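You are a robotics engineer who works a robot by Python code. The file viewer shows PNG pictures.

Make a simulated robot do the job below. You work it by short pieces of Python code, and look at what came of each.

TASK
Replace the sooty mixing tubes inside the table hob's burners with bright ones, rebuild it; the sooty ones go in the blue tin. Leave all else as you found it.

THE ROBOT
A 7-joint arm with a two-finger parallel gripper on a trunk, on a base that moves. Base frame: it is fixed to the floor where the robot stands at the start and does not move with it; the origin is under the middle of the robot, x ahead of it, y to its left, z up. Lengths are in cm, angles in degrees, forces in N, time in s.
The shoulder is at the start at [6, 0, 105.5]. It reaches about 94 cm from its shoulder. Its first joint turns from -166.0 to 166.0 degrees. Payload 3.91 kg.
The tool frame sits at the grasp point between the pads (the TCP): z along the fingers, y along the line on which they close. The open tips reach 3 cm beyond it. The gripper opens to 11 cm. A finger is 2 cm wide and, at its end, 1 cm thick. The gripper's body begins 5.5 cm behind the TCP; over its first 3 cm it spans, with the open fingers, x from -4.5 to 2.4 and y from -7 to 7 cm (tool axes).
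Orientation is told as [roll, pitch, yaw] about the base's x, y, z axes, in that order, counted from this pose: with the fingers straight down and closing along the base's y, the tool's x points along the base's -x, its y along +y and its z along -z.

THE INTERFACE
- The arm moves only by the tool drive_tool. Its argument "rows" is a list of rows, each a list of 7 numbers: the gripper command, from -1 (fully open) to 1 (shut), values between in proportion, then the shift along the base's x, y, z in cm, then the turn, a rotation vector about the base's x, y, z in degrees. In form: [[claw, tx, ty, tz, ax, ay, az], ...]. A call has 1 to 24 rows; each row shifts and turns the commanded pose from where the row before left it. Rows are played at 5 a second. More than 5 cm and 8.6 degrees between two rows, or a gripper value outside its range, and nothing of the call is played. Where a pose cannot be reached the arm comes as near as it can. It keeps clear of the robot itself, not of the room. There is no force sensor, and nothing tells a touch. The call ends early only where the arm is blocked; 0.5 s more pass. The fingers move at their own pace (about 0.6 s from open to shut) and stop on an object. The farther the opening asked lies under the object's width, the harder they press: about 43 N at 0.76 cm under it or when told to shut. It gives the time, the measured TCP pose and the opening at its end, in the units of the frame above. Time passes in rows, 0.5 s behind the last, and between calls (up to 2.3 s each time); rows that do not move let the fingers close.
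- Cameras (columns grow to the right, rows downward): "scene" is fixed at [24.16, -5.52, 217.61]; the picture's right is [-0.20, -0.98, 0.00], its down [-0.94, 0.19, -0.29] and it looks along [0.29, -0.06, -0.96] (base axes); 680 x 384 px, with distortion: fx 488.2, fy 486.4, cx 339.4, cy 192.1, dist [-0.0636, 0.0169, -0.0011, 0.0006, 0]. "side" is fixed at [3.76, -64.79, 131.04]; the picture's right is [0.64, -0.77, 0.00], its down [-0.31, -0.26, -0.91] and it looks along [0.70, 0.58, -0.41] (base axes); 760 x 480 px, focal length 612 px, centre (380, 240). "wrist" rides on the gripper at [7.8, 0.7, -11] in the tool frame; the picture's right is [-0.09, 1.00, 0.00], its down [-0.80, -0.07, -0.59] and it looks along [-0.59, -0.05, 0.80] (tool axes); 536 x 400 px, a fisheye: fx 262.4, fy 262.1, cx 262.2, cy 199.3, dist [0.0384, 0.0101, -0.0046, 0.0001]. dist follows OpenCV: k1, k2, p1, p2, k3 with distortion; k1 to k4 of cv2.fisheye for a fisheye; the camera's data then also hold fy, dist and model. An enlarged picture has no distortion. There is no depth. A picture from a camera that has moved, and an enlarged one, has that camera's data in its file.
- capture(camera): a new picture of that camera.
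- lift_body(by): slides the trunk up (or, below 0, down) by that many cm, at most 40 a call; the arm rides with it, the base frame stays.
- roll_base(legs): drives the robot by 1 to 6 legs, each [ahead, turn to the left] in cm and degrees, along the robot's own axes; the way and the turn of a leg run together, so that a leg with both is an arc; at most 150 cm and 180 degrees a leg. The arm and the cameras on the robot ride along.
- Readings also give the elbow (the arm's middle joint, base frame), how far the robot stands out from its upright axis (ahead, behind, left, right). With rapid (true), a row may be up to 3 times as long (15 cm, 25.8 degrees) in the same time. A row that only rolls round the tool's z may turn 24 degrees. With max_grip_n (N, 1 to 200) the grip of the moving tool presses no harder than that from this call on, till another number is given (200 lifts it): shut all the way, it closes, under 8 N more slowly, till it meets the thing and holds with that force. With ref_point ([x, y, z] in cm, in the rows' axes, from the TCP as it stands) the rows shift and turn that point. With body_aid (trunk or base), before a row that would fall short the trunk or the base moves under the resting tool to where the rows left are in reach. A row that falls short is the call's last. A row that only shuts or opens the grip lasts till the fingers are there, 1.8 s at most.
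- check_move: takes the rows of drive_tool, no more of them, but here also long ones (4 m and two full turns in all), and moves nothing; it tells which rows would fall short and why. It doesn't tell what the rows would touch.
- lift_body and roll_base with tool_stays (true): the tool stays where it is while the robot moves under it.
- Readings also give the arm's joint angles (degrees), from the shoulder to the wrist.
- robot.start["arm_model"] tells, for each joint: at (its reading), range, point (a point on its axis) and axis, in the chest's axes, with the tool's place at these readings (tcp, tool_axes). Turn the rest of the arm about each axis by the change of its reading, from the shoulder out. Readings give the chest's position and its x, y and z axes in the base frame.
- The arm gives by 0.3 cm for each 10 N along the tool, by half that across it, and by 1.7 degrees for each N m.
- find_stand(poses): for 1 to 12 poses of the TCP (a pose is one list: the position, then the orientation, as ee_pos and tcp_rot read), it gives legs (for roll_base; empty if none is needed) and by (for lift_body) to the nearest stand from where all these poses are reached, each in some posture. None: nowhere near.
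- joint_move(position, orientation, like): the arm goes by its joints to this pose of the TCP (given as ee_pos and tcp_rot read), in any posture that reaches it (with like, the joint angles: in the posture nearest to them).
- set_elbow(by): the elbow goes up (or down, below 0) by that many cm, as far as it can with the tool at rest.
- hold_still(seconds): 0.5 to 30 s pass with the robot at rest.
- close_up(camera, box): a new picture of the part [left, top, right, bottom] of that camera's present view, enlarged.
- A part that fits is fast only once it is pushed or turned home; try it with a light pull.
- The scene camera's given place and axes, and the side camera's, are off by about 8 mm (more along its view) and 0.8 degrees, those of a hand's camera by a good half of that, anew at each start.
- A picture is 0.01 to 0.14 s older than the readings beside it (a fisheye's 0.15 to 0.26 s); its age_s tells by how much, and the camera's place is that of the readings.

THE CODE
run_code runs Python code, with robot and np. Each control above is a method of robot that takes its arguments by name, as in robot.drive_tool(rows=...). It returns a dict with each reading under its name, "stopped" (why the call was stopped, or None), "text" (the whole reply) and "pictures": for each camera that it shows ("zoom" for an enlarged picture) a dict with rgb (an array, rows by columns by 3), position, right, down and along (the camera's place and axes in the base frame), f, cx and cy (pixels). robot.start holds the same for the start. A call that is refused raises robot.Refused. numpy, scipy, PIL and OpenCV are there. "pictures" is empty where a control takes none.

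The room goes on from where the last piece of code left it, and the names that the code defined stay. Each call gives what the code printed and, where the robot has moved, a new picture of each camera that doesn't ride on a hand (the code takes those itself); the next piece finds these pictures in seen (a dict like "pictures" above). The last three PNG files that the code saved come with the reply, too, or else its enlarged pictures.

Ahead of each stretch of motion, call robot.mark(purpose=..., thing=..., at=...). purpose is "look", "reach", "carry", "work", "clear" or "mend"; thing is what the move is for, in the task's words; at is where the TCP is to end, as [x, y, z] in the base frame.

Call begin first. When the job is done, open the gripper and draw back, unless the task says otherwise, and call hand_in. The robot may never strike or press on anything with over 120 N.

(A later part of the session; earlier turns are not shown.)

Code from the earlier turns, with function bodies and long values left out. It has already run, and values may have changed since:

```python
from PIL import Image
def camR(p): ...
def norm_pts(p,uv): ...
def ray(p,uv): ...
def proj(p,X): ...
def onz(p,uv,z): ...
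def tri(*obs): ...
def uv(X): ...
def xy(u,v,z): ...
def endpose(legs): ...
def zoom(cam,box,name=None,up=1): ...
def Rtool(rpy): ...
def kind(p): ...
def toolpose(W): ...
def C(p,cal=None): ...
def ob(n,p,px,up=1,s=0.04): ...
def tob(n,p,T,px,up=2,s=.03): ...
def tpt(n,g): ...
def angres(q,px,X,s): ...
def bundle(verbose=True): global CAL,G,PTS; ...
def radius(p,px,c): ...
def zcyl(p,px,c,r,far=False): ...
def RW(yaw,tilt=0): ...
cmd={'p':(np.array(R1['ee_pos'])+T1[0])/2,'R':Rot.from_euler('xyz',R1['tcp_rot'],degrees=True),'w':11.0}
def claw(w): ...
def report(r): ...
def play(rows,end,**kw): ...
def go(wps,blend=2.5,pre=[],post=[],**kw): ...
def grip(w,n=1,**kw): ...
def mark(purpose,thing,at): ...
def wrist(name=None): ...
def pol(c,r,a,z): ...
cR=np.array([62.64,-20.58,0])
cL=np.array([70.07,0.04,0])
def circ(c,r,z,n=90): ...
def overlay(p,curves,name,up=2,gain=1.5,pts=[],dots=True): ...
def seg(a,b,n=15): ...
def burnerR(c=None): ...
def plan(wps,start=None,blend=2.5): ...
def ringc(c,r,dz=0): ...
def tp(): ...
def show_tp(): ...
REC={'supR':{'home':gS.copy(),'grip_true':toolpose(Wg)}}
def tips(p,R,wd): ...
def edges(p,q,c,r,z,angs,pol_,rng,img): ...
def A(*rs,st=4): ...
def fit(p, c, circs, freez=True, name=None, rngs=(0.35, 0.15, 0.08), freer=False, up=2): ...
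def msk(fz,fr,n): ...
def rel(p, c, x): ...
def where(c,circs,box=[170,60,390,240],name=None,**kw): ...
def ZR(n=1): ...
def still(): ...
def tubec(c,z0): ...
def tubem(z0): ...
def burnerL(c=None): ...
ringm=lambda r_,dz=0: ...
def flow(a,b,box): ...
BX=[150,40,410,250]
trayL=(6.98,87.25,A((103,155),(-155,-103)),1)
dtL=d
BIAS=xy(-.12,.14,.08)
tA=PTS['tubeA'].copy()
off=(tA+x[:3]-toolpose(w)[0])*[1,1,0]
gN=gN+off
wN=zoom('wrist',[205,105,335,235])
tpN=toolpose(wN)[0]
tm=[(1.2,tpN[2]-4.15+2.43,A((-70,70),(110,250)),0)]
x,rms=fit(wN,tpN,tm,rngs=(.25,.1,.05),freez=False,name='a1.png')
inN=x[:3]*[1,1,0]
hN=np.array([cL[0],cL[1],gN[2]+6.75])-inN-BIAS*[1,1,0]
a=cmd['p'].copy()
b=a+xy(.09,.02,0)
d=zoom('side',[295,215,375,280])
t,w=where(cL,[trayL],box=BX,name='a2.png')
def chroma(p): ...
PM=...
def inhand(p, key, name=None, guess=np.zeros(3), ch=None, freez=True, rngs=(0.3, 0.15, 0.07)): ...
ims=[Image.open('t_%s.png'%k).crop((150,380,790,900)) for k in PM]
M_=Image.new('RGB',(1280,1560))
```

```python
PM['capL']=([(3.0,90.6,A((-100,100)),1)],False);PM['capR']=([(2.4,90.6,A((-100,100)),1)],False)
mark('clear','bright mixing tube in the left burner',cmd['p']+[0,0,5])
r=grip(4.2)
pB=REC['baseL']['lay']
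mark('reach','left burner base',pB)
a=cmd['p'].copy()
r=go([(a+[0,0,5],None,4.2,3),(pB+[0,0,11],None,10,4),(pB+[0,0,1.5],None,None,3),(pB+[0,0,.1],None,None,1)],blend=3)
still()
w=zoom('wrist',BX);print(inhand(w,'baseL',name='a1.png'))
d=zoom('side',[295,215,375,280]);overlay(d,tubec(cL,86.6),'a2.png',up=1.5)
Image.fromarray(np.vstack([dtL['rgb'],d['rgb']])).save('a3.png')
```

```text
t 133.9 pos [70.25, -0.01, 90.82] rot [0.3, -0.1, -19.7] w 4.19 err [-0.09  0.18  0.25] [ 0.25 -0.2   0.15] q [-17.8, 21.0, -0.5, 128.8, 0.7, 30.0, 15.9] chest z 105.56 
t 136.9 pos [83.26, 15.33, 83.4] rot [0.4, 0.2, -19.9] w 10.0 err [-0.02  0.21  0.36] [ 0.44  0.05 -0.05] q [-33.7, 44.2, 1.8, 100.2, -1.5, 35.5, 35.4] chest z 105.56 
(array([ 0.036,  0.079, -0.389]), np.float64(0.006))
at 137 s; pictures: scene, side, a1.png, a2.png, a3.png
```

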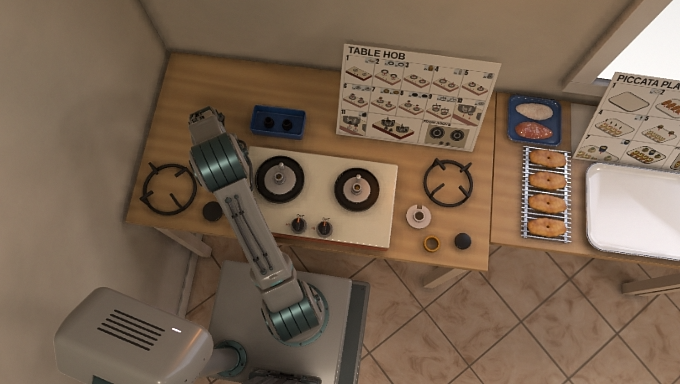

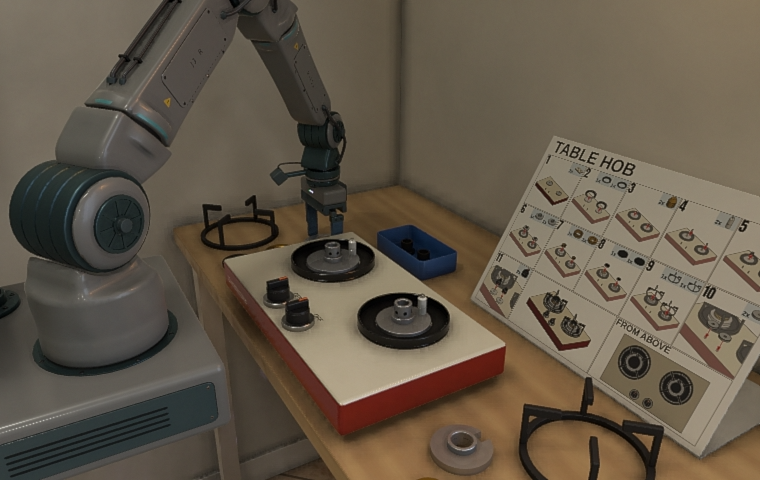

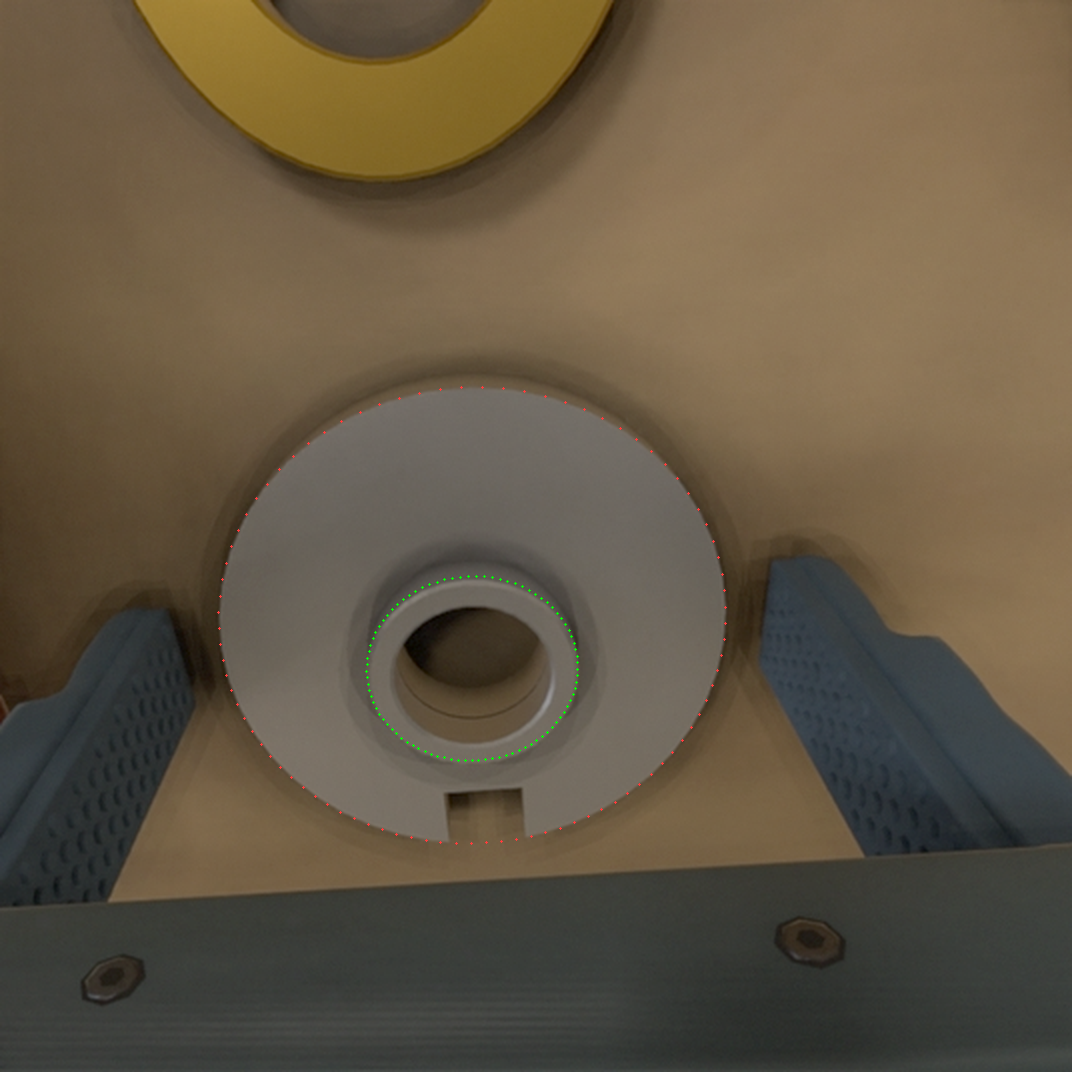

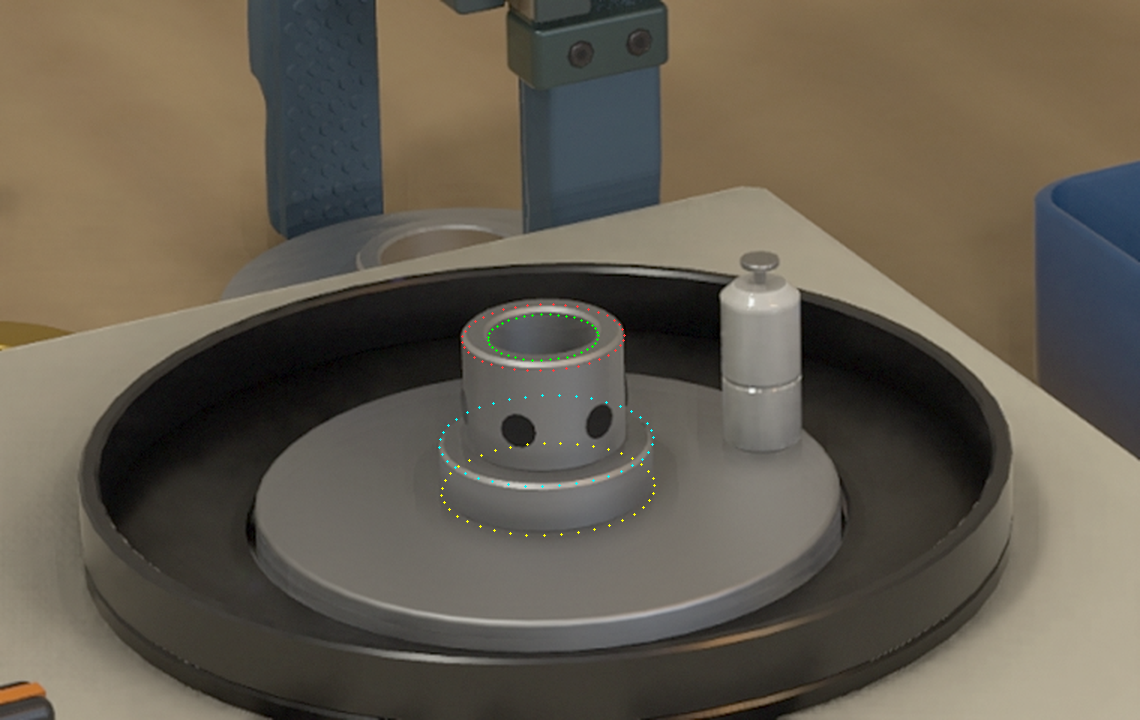

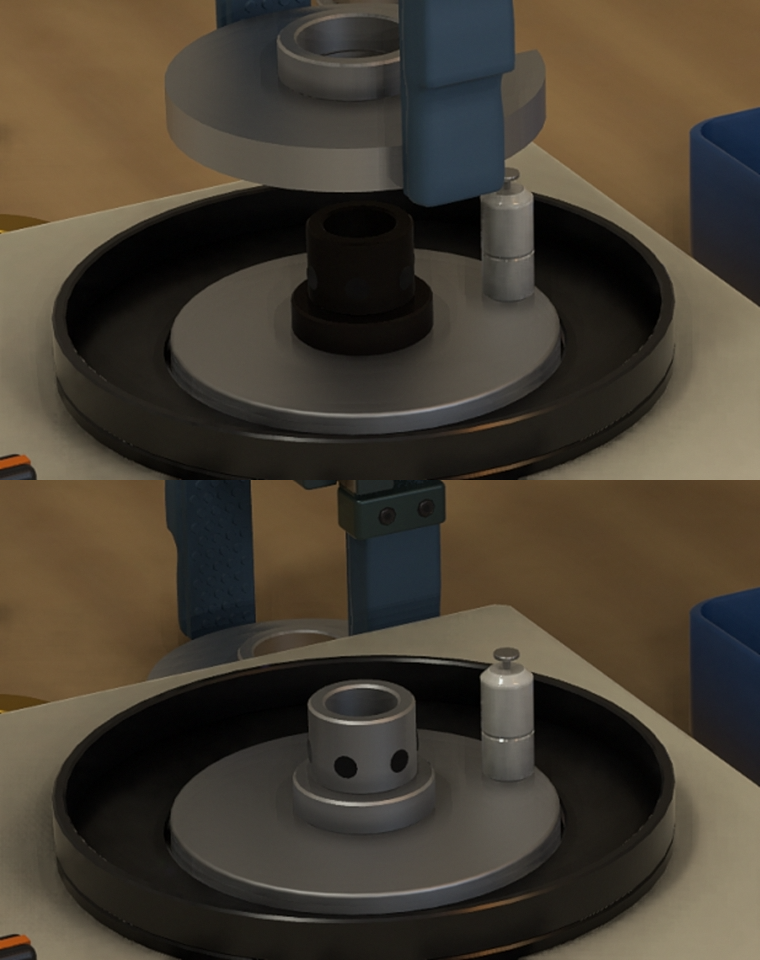

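```python
r=go([(cmd['p']+xy(0,.07,-.22),None,9.2,.4)],post=[[1,0,0,0,0,0,0]],max_grip_n=20);cmd['w']=0
w=zoom('wrist',BX);ih,rms=inhand(w,'baseL',name='a1.png');print(ih,rms)
def home(key,ih,off=(0,0)):
    c=cL if key[-1]=='L' else cR
    return np.array([c[0],c[1],REC[key]['true'][2]])+xy(off[0]-ih[0],off[1]-ih[1],-ih[2])
H=home('baseL',ih,(.03,.06));print(H)
BIAS=xy(-.13,.15,.05)
mark('carry','left burner base',H)
a=cmd['p'].copy()
r=go([(a+[0,0,12],None,None,3.5),(H-BIAS+[0,0,5.5],None,None,4),(H-BIAS+[0,0,2.7],None,None,2)],blend=3)
still()
t,w=where(cL,[trayL],box=BX,name='a2.png');print('off',uv(t-H),inhand(w,'baseL',ch=False))
d=zoom('side',[295,215,375,280])
dz=t[2]-H[2]
overlay(d,[circ(cL+xy(.03,.06,0),4.2,88.42+dz),circ(cL+xy(.03,.06,0),4.2,87.4+dz),circ(cL+xy(.03,.06,0),1.7,89.13+dz)],'a3.png',up=1.5)
```

```text
t 138.8 pos [83.09, 15.3, 83.14] rot [0.4, 0.2, -19.9] w 8.35 err [-0.22  0.12  0.32] [ 0.44  0.05 -0.05] q [-33.8, 44.4, 1.7, 100.4, -1.5, 35.2, 35.5] chest z 105.56 
[ 0.122  0.014 -0.126] 0.011
[69.999  0.114 90.592]
t 141.7 pos [69.93, 0.28, 93.48] rot [0.3, 0.2, -19.9] w 8.35 err [-0.14  0.35  0.24] [ 0.35  0.09 -0.05] q [-17.8, 17.1, -0.2, 128.4, 0.6, 34.6, 16.4] chest z 105.56 
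   true [69.94  0.34 93.39] true-cmd uvz [-0.26  0.34  0.15] rms 0.003
off [-0.131  0.193  2.803] (array([ 0.121,  0.011, -0.081]), np.float64(0.012))
at 142 s; pictures: scene, side, a1.png, a2.png, a3.png
```

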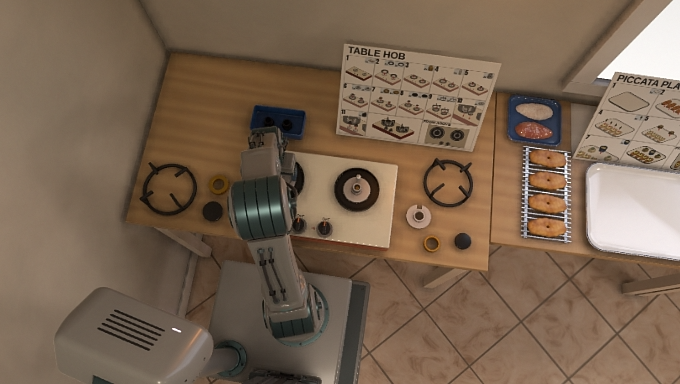

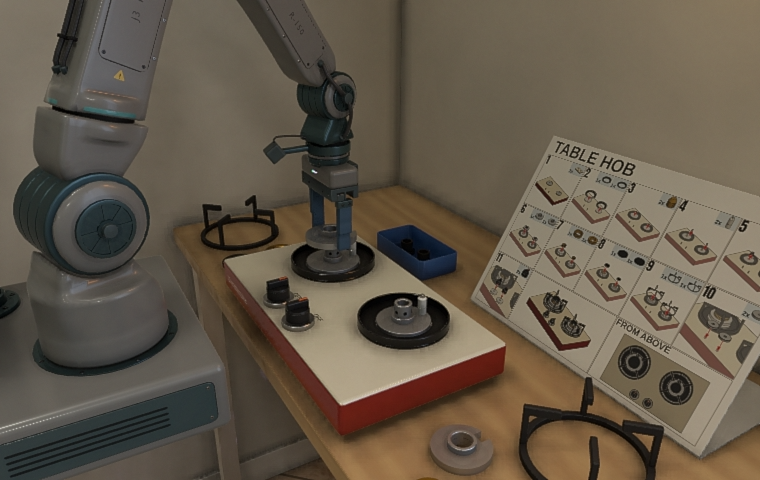

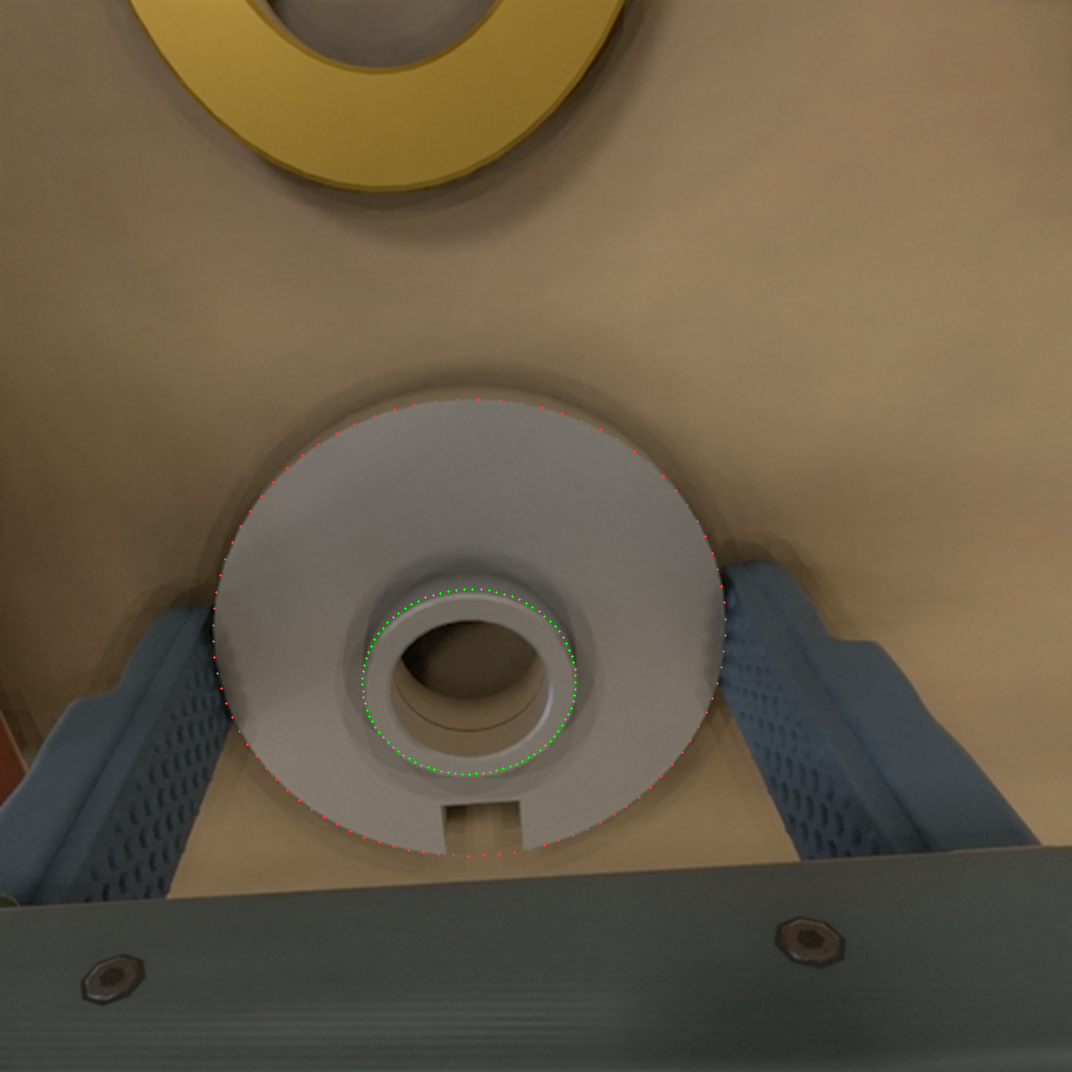

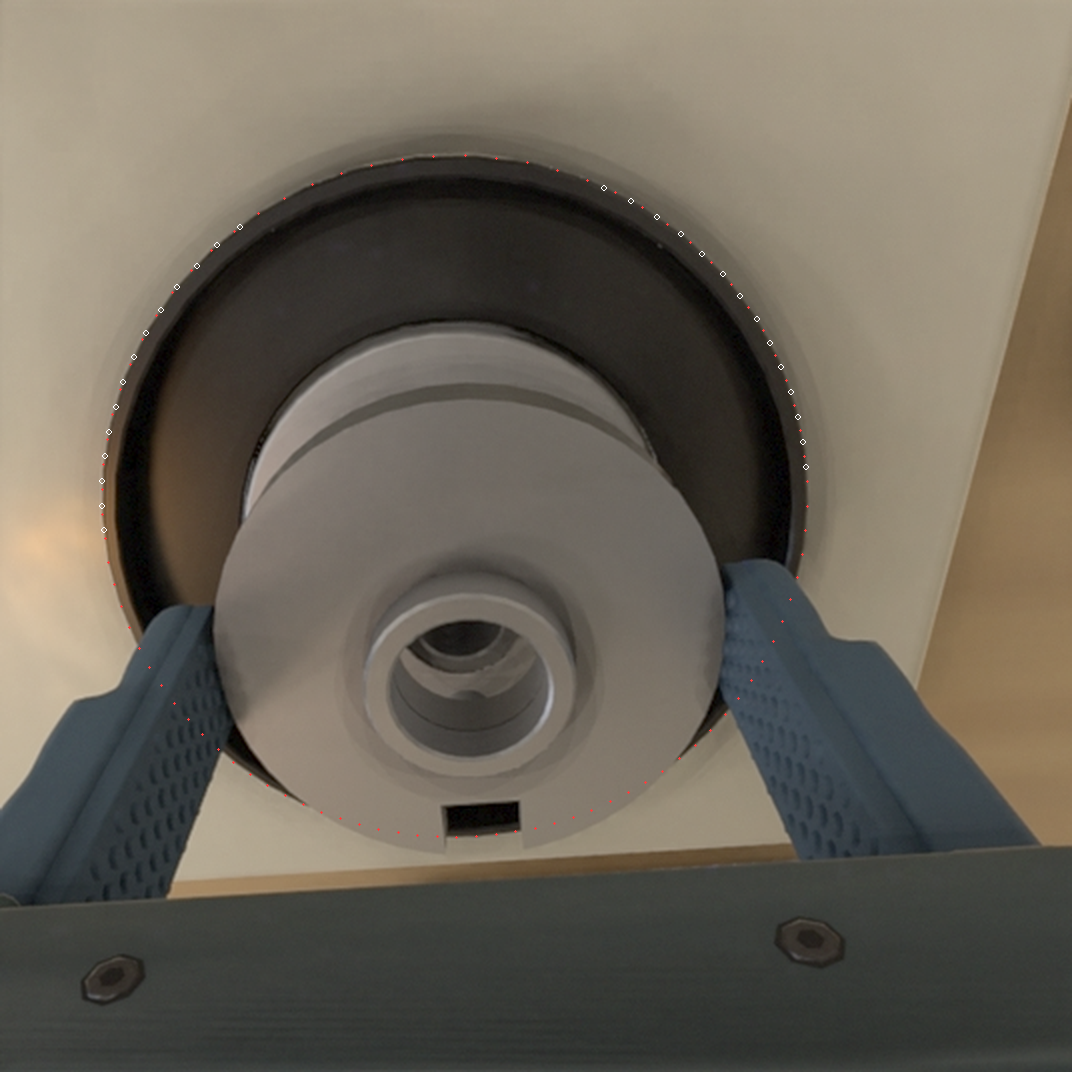

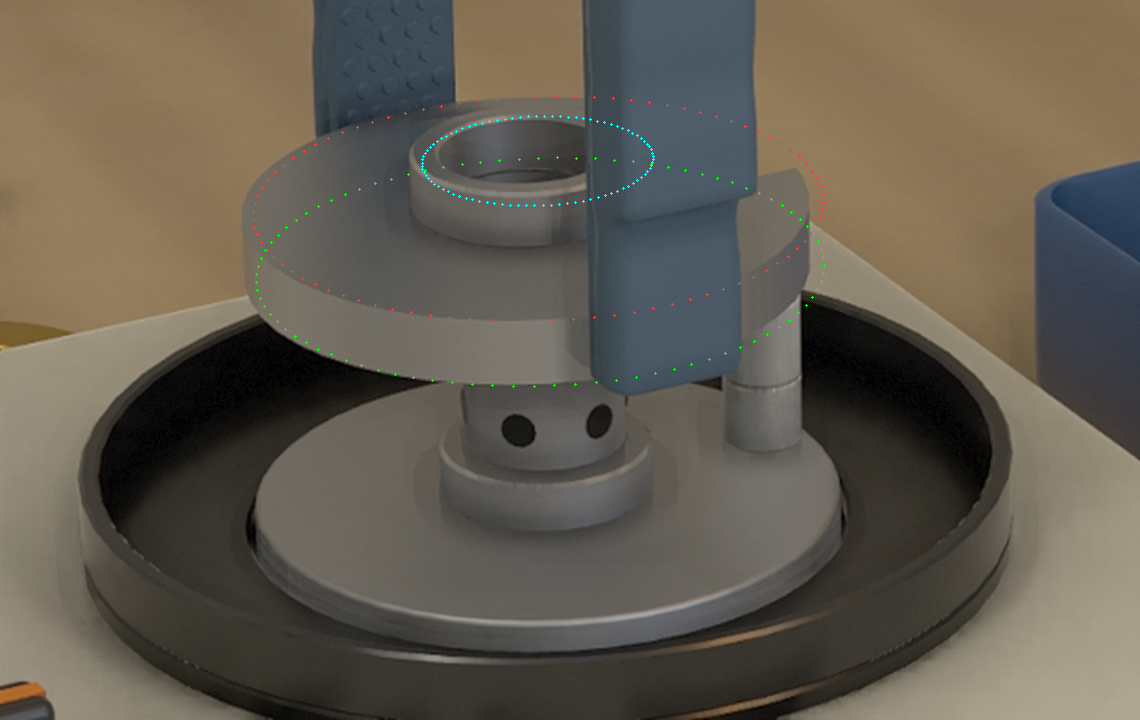

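```python
def toward(H,t,dz,sp=.7,gain=1.0):
    e=(H+[0,0,dz])-t;a=cmd['p'].copy();b=a+e*[gain,gain,1]
    return go([(a+e*[gain,gain,.5],None,None,sp),(b,None,None,sp)])
r=toward(H,t,1.9);still()
t,w=where(cL,[trayL],box=BX,name='a2.png');print('off',uv(t-H))
```

```text
t 142.8 pos [69.81, 0.1, 92.54] rot [0.3, 0.2, -19.9] w 8.35 err [-0.32  0.4   0.2 ] [ 0.35  0.09 -0.05] q [-17.5, 18.4, -0.2, 128.7, 0.7, 33.1, 16.0] chest z 105.56 
   true [69.94  0.1  92.5 ] true-cmd uvz [-0.31  0.31  0.16] rms 0.005
off [-0.049 -0.031  1.907]
at 143 s; pictures: scene, side, a2.png
```

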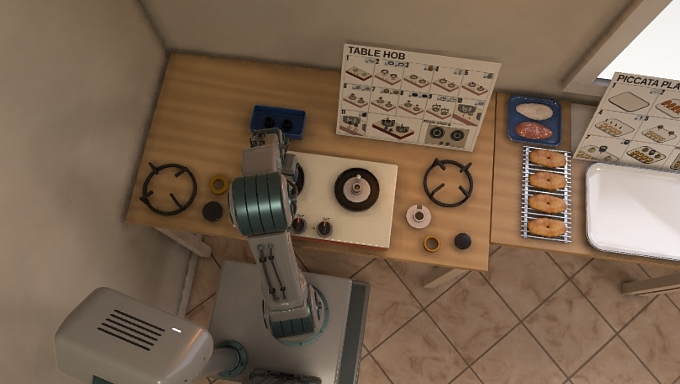

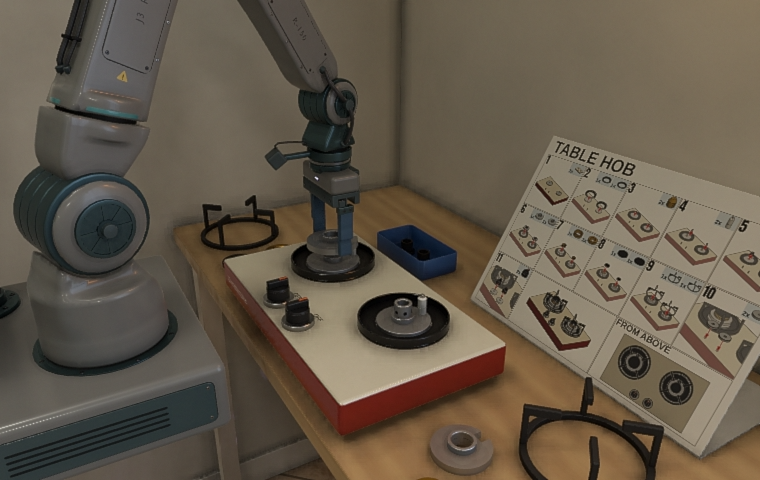

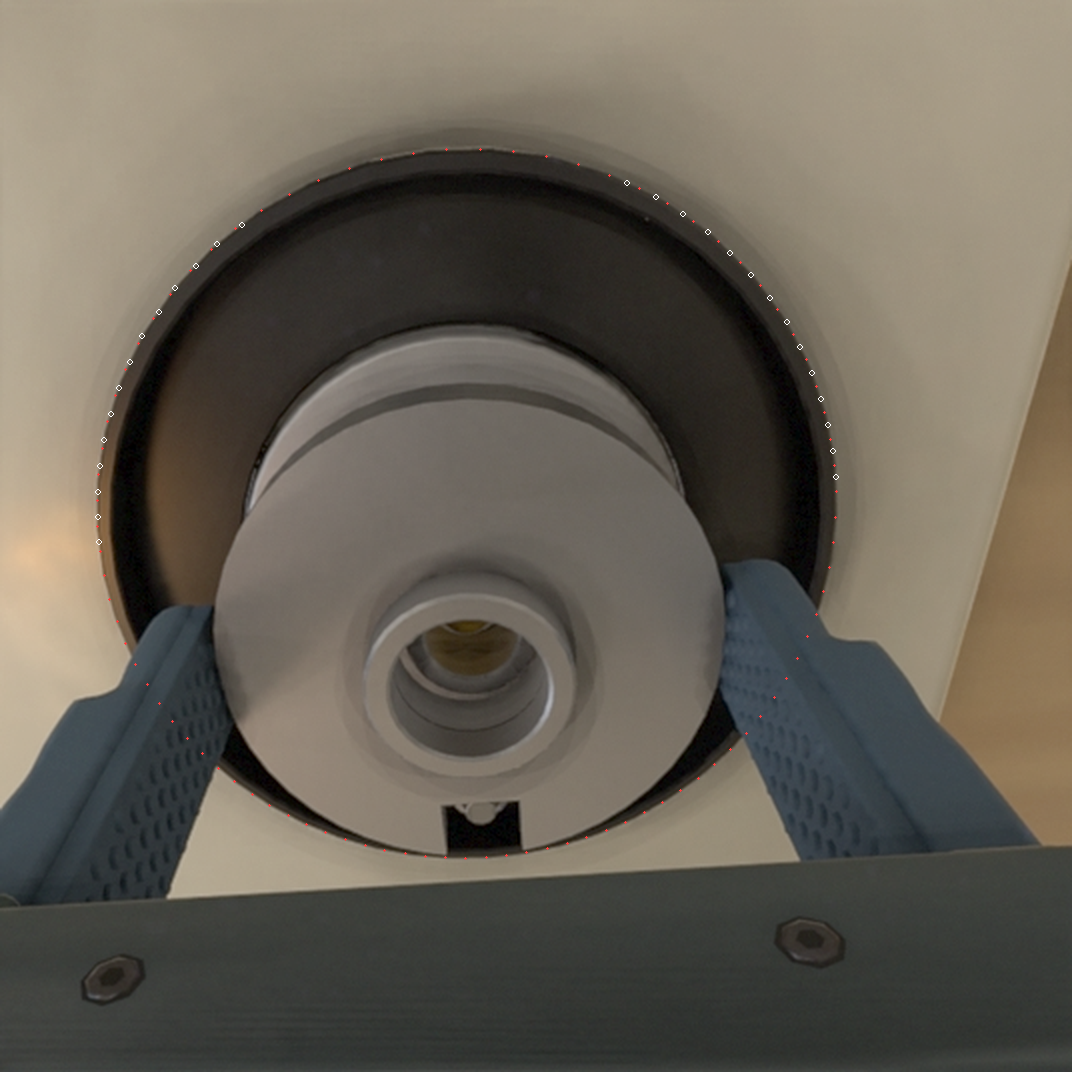

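```python
def seat(H,t,first,c,circs,press=.15,box=BX):
    e=(H-t);a=cmd['p'].copy();b=a+e*[.7,.7,0]
    go([(b+[0,0,-first],None,None,.35)])
    t1,w=where(c,circs,box=box);lag=t1[2]-(t[2]-first);print('lag',round(lag,2),'off',uv(t1-H))
    if lag>.33: print('NOT ENTERING');return t1,w,False
    go([(b+[0,0,e[2]+.2],None,None,.6),(b+[0,0,e[2]-press],None,None,.25)])
    t2,w=where(c,circs,box=box,name='a2.png');print('off',uv(t2-H))
    return t2,w,True
t,w,ok=seat(H,t,.75,cL,[trayL])
print(inhand(w,'baseL',ch=False))
d=zoom('side',[295,215,375,280]);overlay(d,[circ(cL,4.2,88.42),circ(cL,4.2,87.4),circ(cL,1.7,89.13)],'a3.png',up=1.5)
```

```text
t 144.2 pos [69.95, 0.0, 92.27] rot [0.5, 0.2, -19.9] w 8.37 err [-0.22  0.29  0.68] [ 0.54  0.02 -0.05] q [-17.1, 18.8, 0.0, 128.6, 1.0, 32.7, 15.5] chest z 105.5 
   true [69.96  0.04 92.35] true-cmd uvz [-0.31  0.24  0.77] rms 0.005
lag 0.61 off [-0.012 -0.081  1.763]
NOT ENTERING
(array([ 0.123,  0.02 , -0.078]), np.float64(0.011))
at 144 s; pictures: scene, side, a3.png
```

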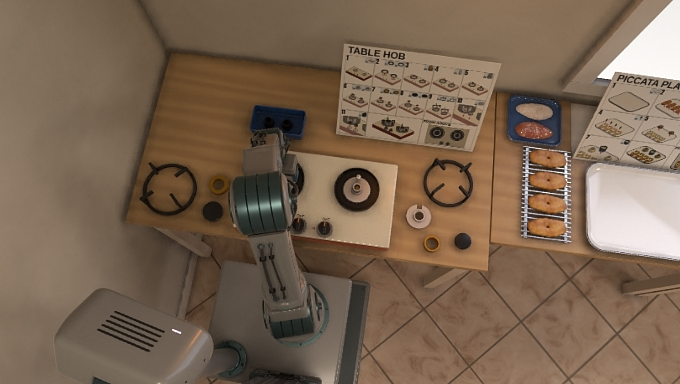

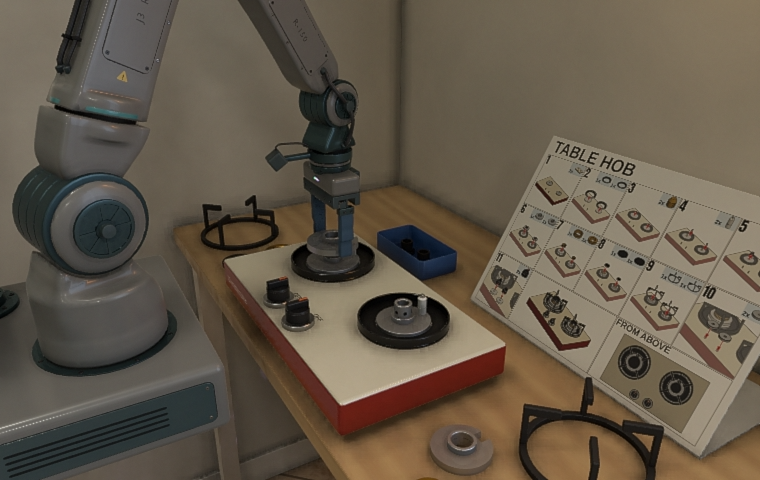

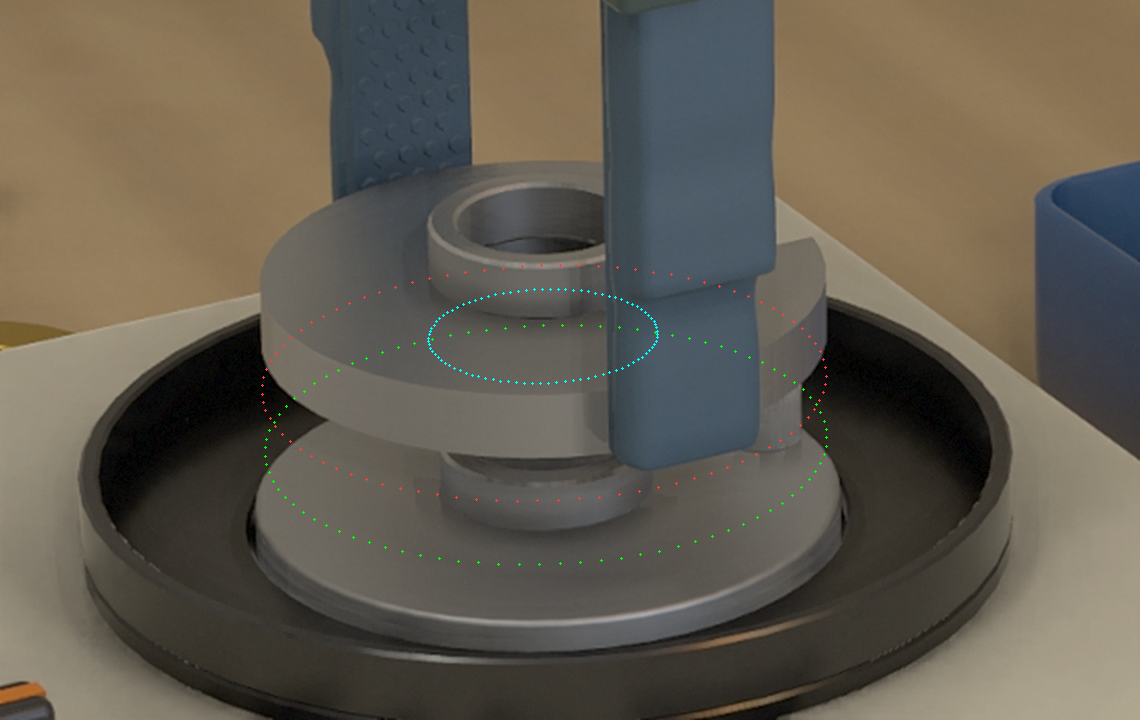

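```python
w=zoom('wrist',[232,148,302,218])
t_,_=where(cL,[trayL],box=BX)
sh=toolpose(w)[0]-t_
cb=toolpose(w)[0]+xy(.122,.014,0)
overlay(w,[circ(cb,1.28,87.4+1.76+sh[2],60),circ(cL+sh+xy(.04,.10,0),.82,89.12+sh[2],60),circ(cL+sh+xy(.04,.10,0),1.2,89.08+sh[2],60),circ(cb,1.28,89.17+1.76+sh[2],60)],'a1.png')
```

```text
true [69.96  0.04 92.37] true-cmd uvz [-0.31  0.24  0.78] rms 0.004
at 144 s; pictures: a1.png
```

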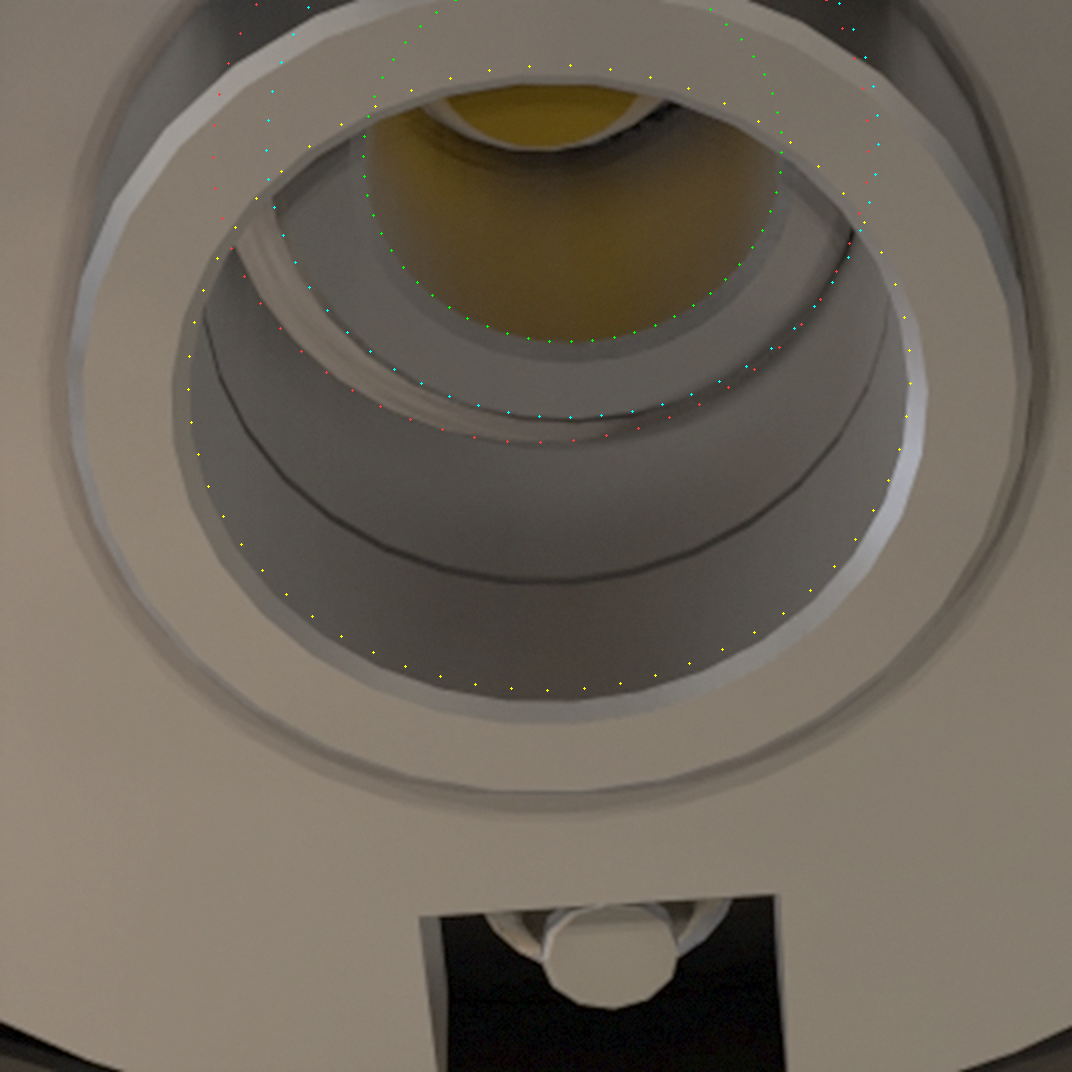

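```python
H=home('baseL',np.array([.122,.014,-.1]),(.04,.09))
mark('mend','left burner base',H)
a=cmd['p'].copy()
r=go([(a+xy(0,.04,.45),None,None,.3),(a+xy(.01,.14,.4),None,None,.15),(a+xy(.01,.14,.1),None,None,.2)],blend=0)
t,w=where(cL,[trayL],box=BX,name='a2.png');print('off',uv(t-H))
```

```text
t 145.3 pos [70.07, -0.07, 91.92] rot [0.3, 0.2, -20.0] w 8.32 err [-0.16  0.09  0.23] [ 0.35  0.09 -0.15] q [-17.4, 19.3, -0.2, 128.6, 0.7, 32.2, 15.8] chest z 105.53 
   true [70.13  0.08 92.  ] true-cmd uvz [-0.17  0.19  0.32] rms 0.005
off [ 0.13  -0.021  1.439]
at 145 s; pictures: scene, side, a2.png
```

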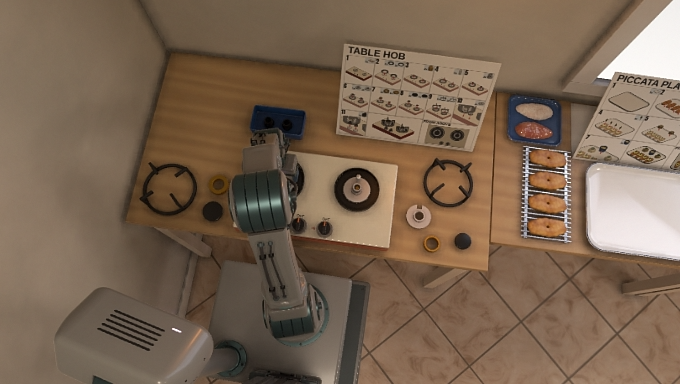

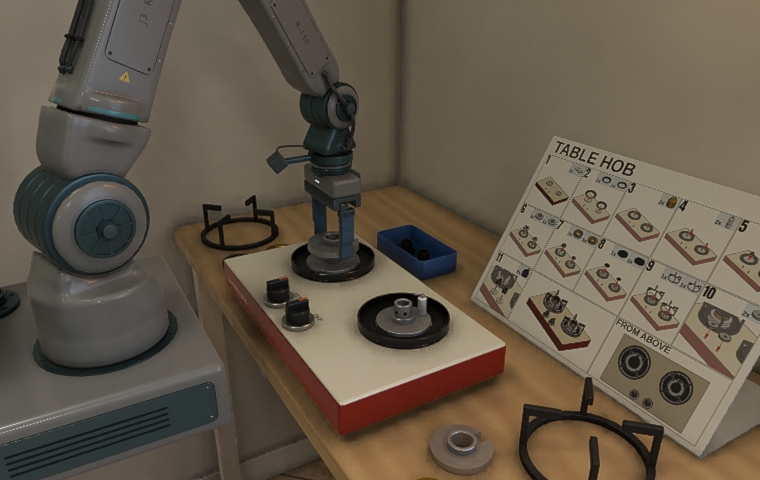

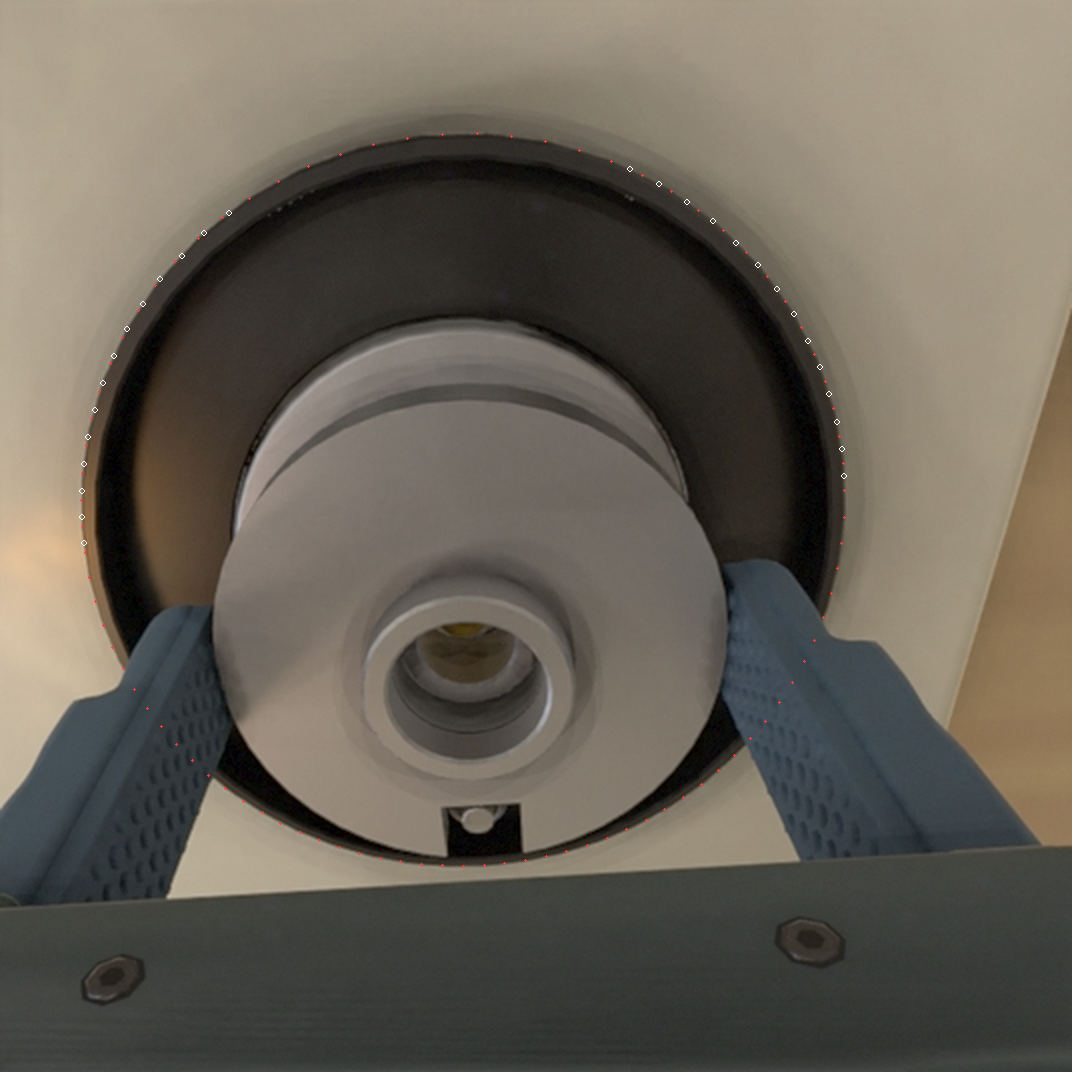

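```python
print(inhand(w,'baseL',ch=False))
w_=zoom('wrist',[232,148,302,228])
overlay(w_,[],'a1.png')
d=zoom('side',[295,215,375,280]);overlay(d,[circ(cL,4.2,88.42+1.44),circ(cL,4.2,87.4+1.44),circ(cL,1.7,89.13+1.44)],'a3.png',up=1.5)
```

```text
(array([0.102, 0.006, 0.028]), np.float64(0.009))
at 145 s; pictures: a1.png, a3.png
```

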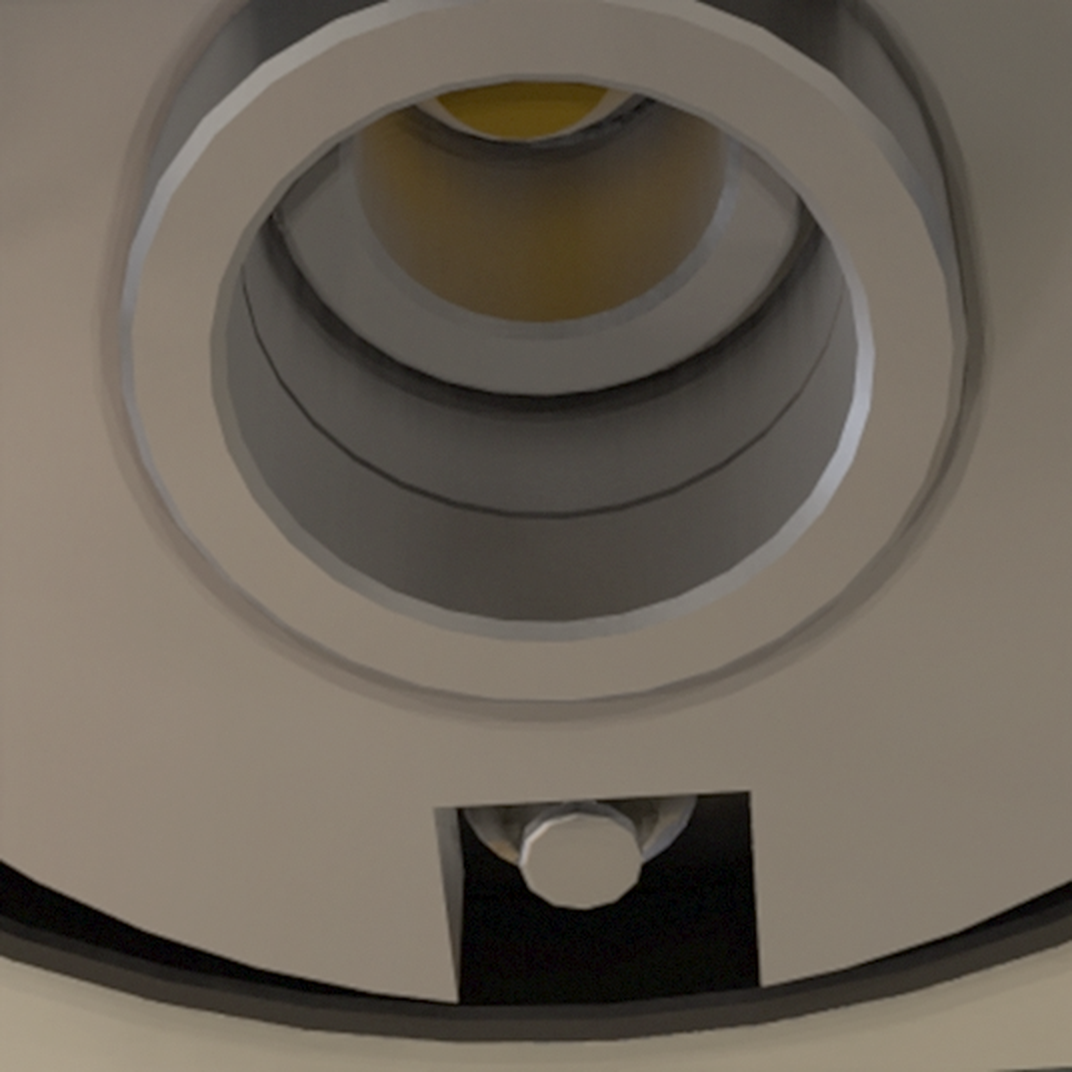

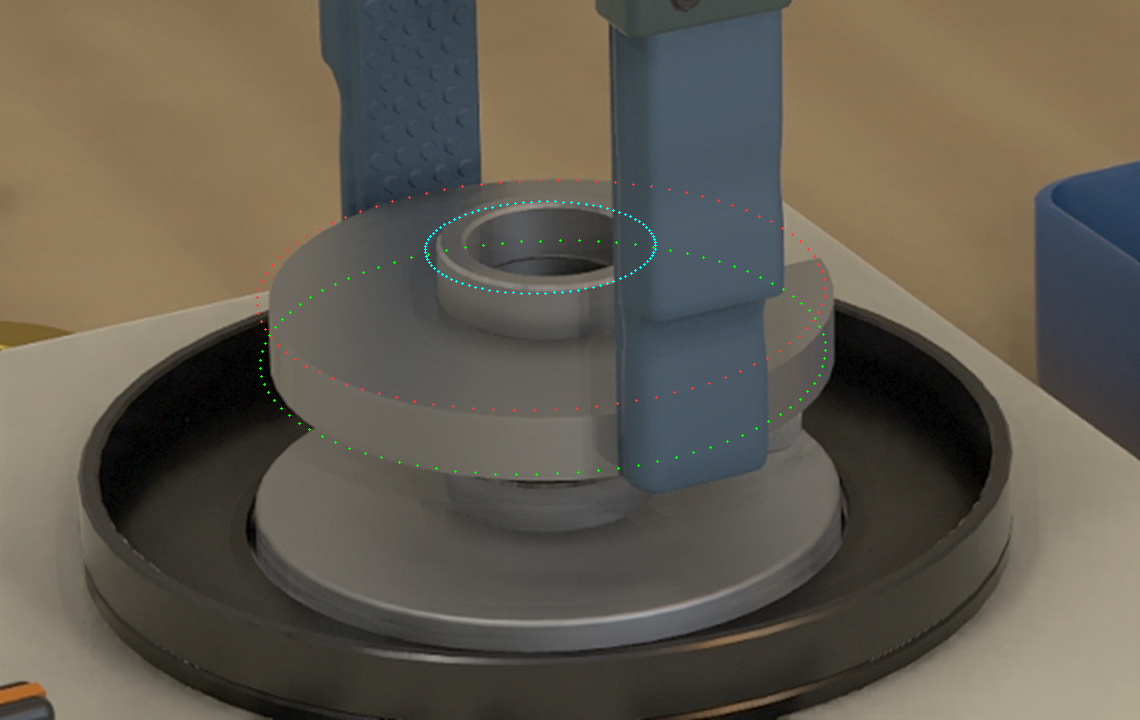

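```python
H=home('baseL',np.array([.11,.01,-.05]),(.0,.02))
mark('carry','left burner base',H)
a=cmd['p'].copy();print(uv(H-t))
b=a+xy(-.16,-.04,0)
r=go([(b+[0,0,.08],None,None,.2),(b+[0,0,-.6],None,None,.3)],blend=0)
t,w=where(cL,[trayL],box=BX,name='a2.png');print('off',uv(t-H),inhand(w,'baseL',ch=False))
```

```text
[-0.158 -0.045 -1.489]
t 146.5 pos [69.86, 0.0, 91.23] rot [0.2, 0.2, -20.0] w 8.32 err [-0.2   0.14  0.14] [ 0.26  0.12 -0.15] q [-17.4, 20.0, -0.2, 129.3, 0.7, 30.8, 15.9] chest z 105.53 
   true [69.84  0.06 91.24] true-cmd uvz [-0.28  0.12  0.15] rms 0.005
off [-0.114 -0.069  0.725] (array([ 0.103, -0.   ,  0.019]), np.float64(0.012))
at 146 s; pictures: scene, side, a2.png
```

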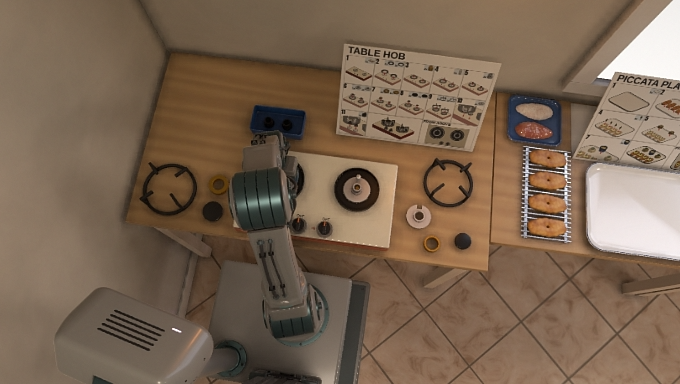

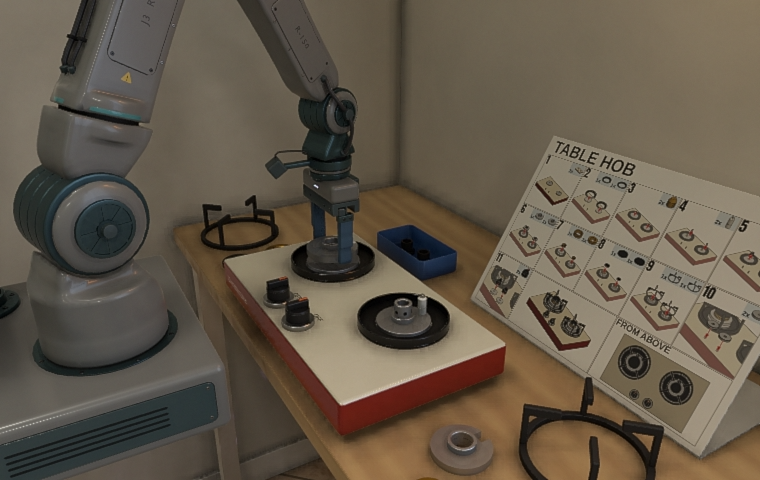

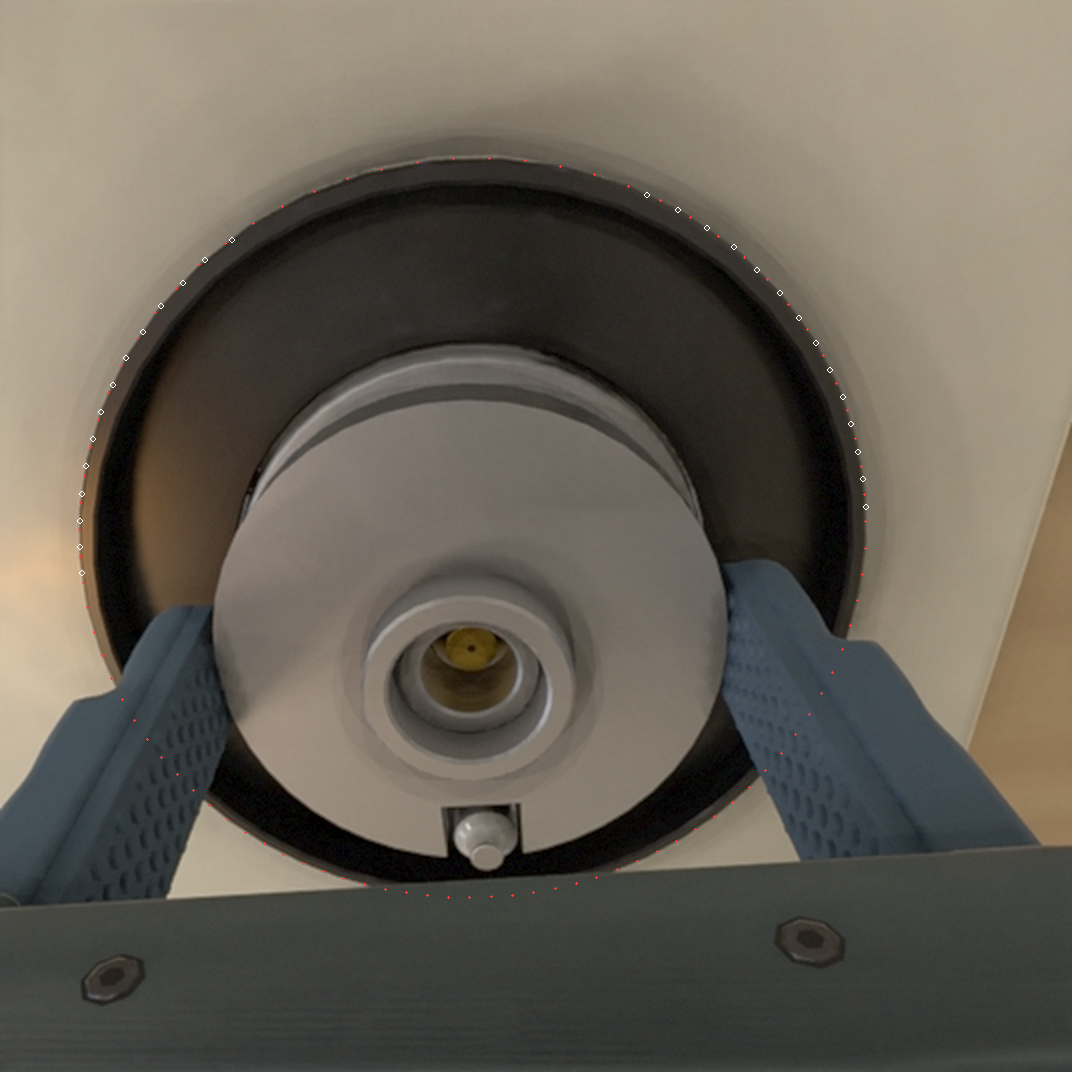

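```python
a=cmd['p'].copy();b=a+xy(.09,.05,0)
r=go([(b+[0,0,-.5],None,None,.4),(b+[0,0,-.9],None,None,.25)])
t,w=where(cL,[trayL],box=BX,name='a2.png');print('off',uv(t-H),inhand(w,'baseL',ch=False))
d=zoom('side',[295,215,375,280]);overlay(d,[circ(cL,4.2,88.42),circ(cL,4.2,87.4),circ(cL,1.7,89.13)],'a3.png',up=1.5)
```

```text
t 147.2 pos [70.03, 0.02, 90.77] rot [0.1, 0.1, -20.0] w 8.32 err [-0.13  0.15  0.58] [ 0.13  0.06 -0.15] q [-17.7, 21.1, -0.2, 129.2, 0.6, 29.9, 16.2] chest z 105.54 
   true [69.98  0.13 90.64] true-cmd uvz [-0.26  0.18  0.45] rms 0.005
off [-0.008  0.047  0.122] (array([ 0.105, -0.004,  0.022]), np.float64(0.011))
at 147 s; pictures: scene, side, a2.png, a3.png
```

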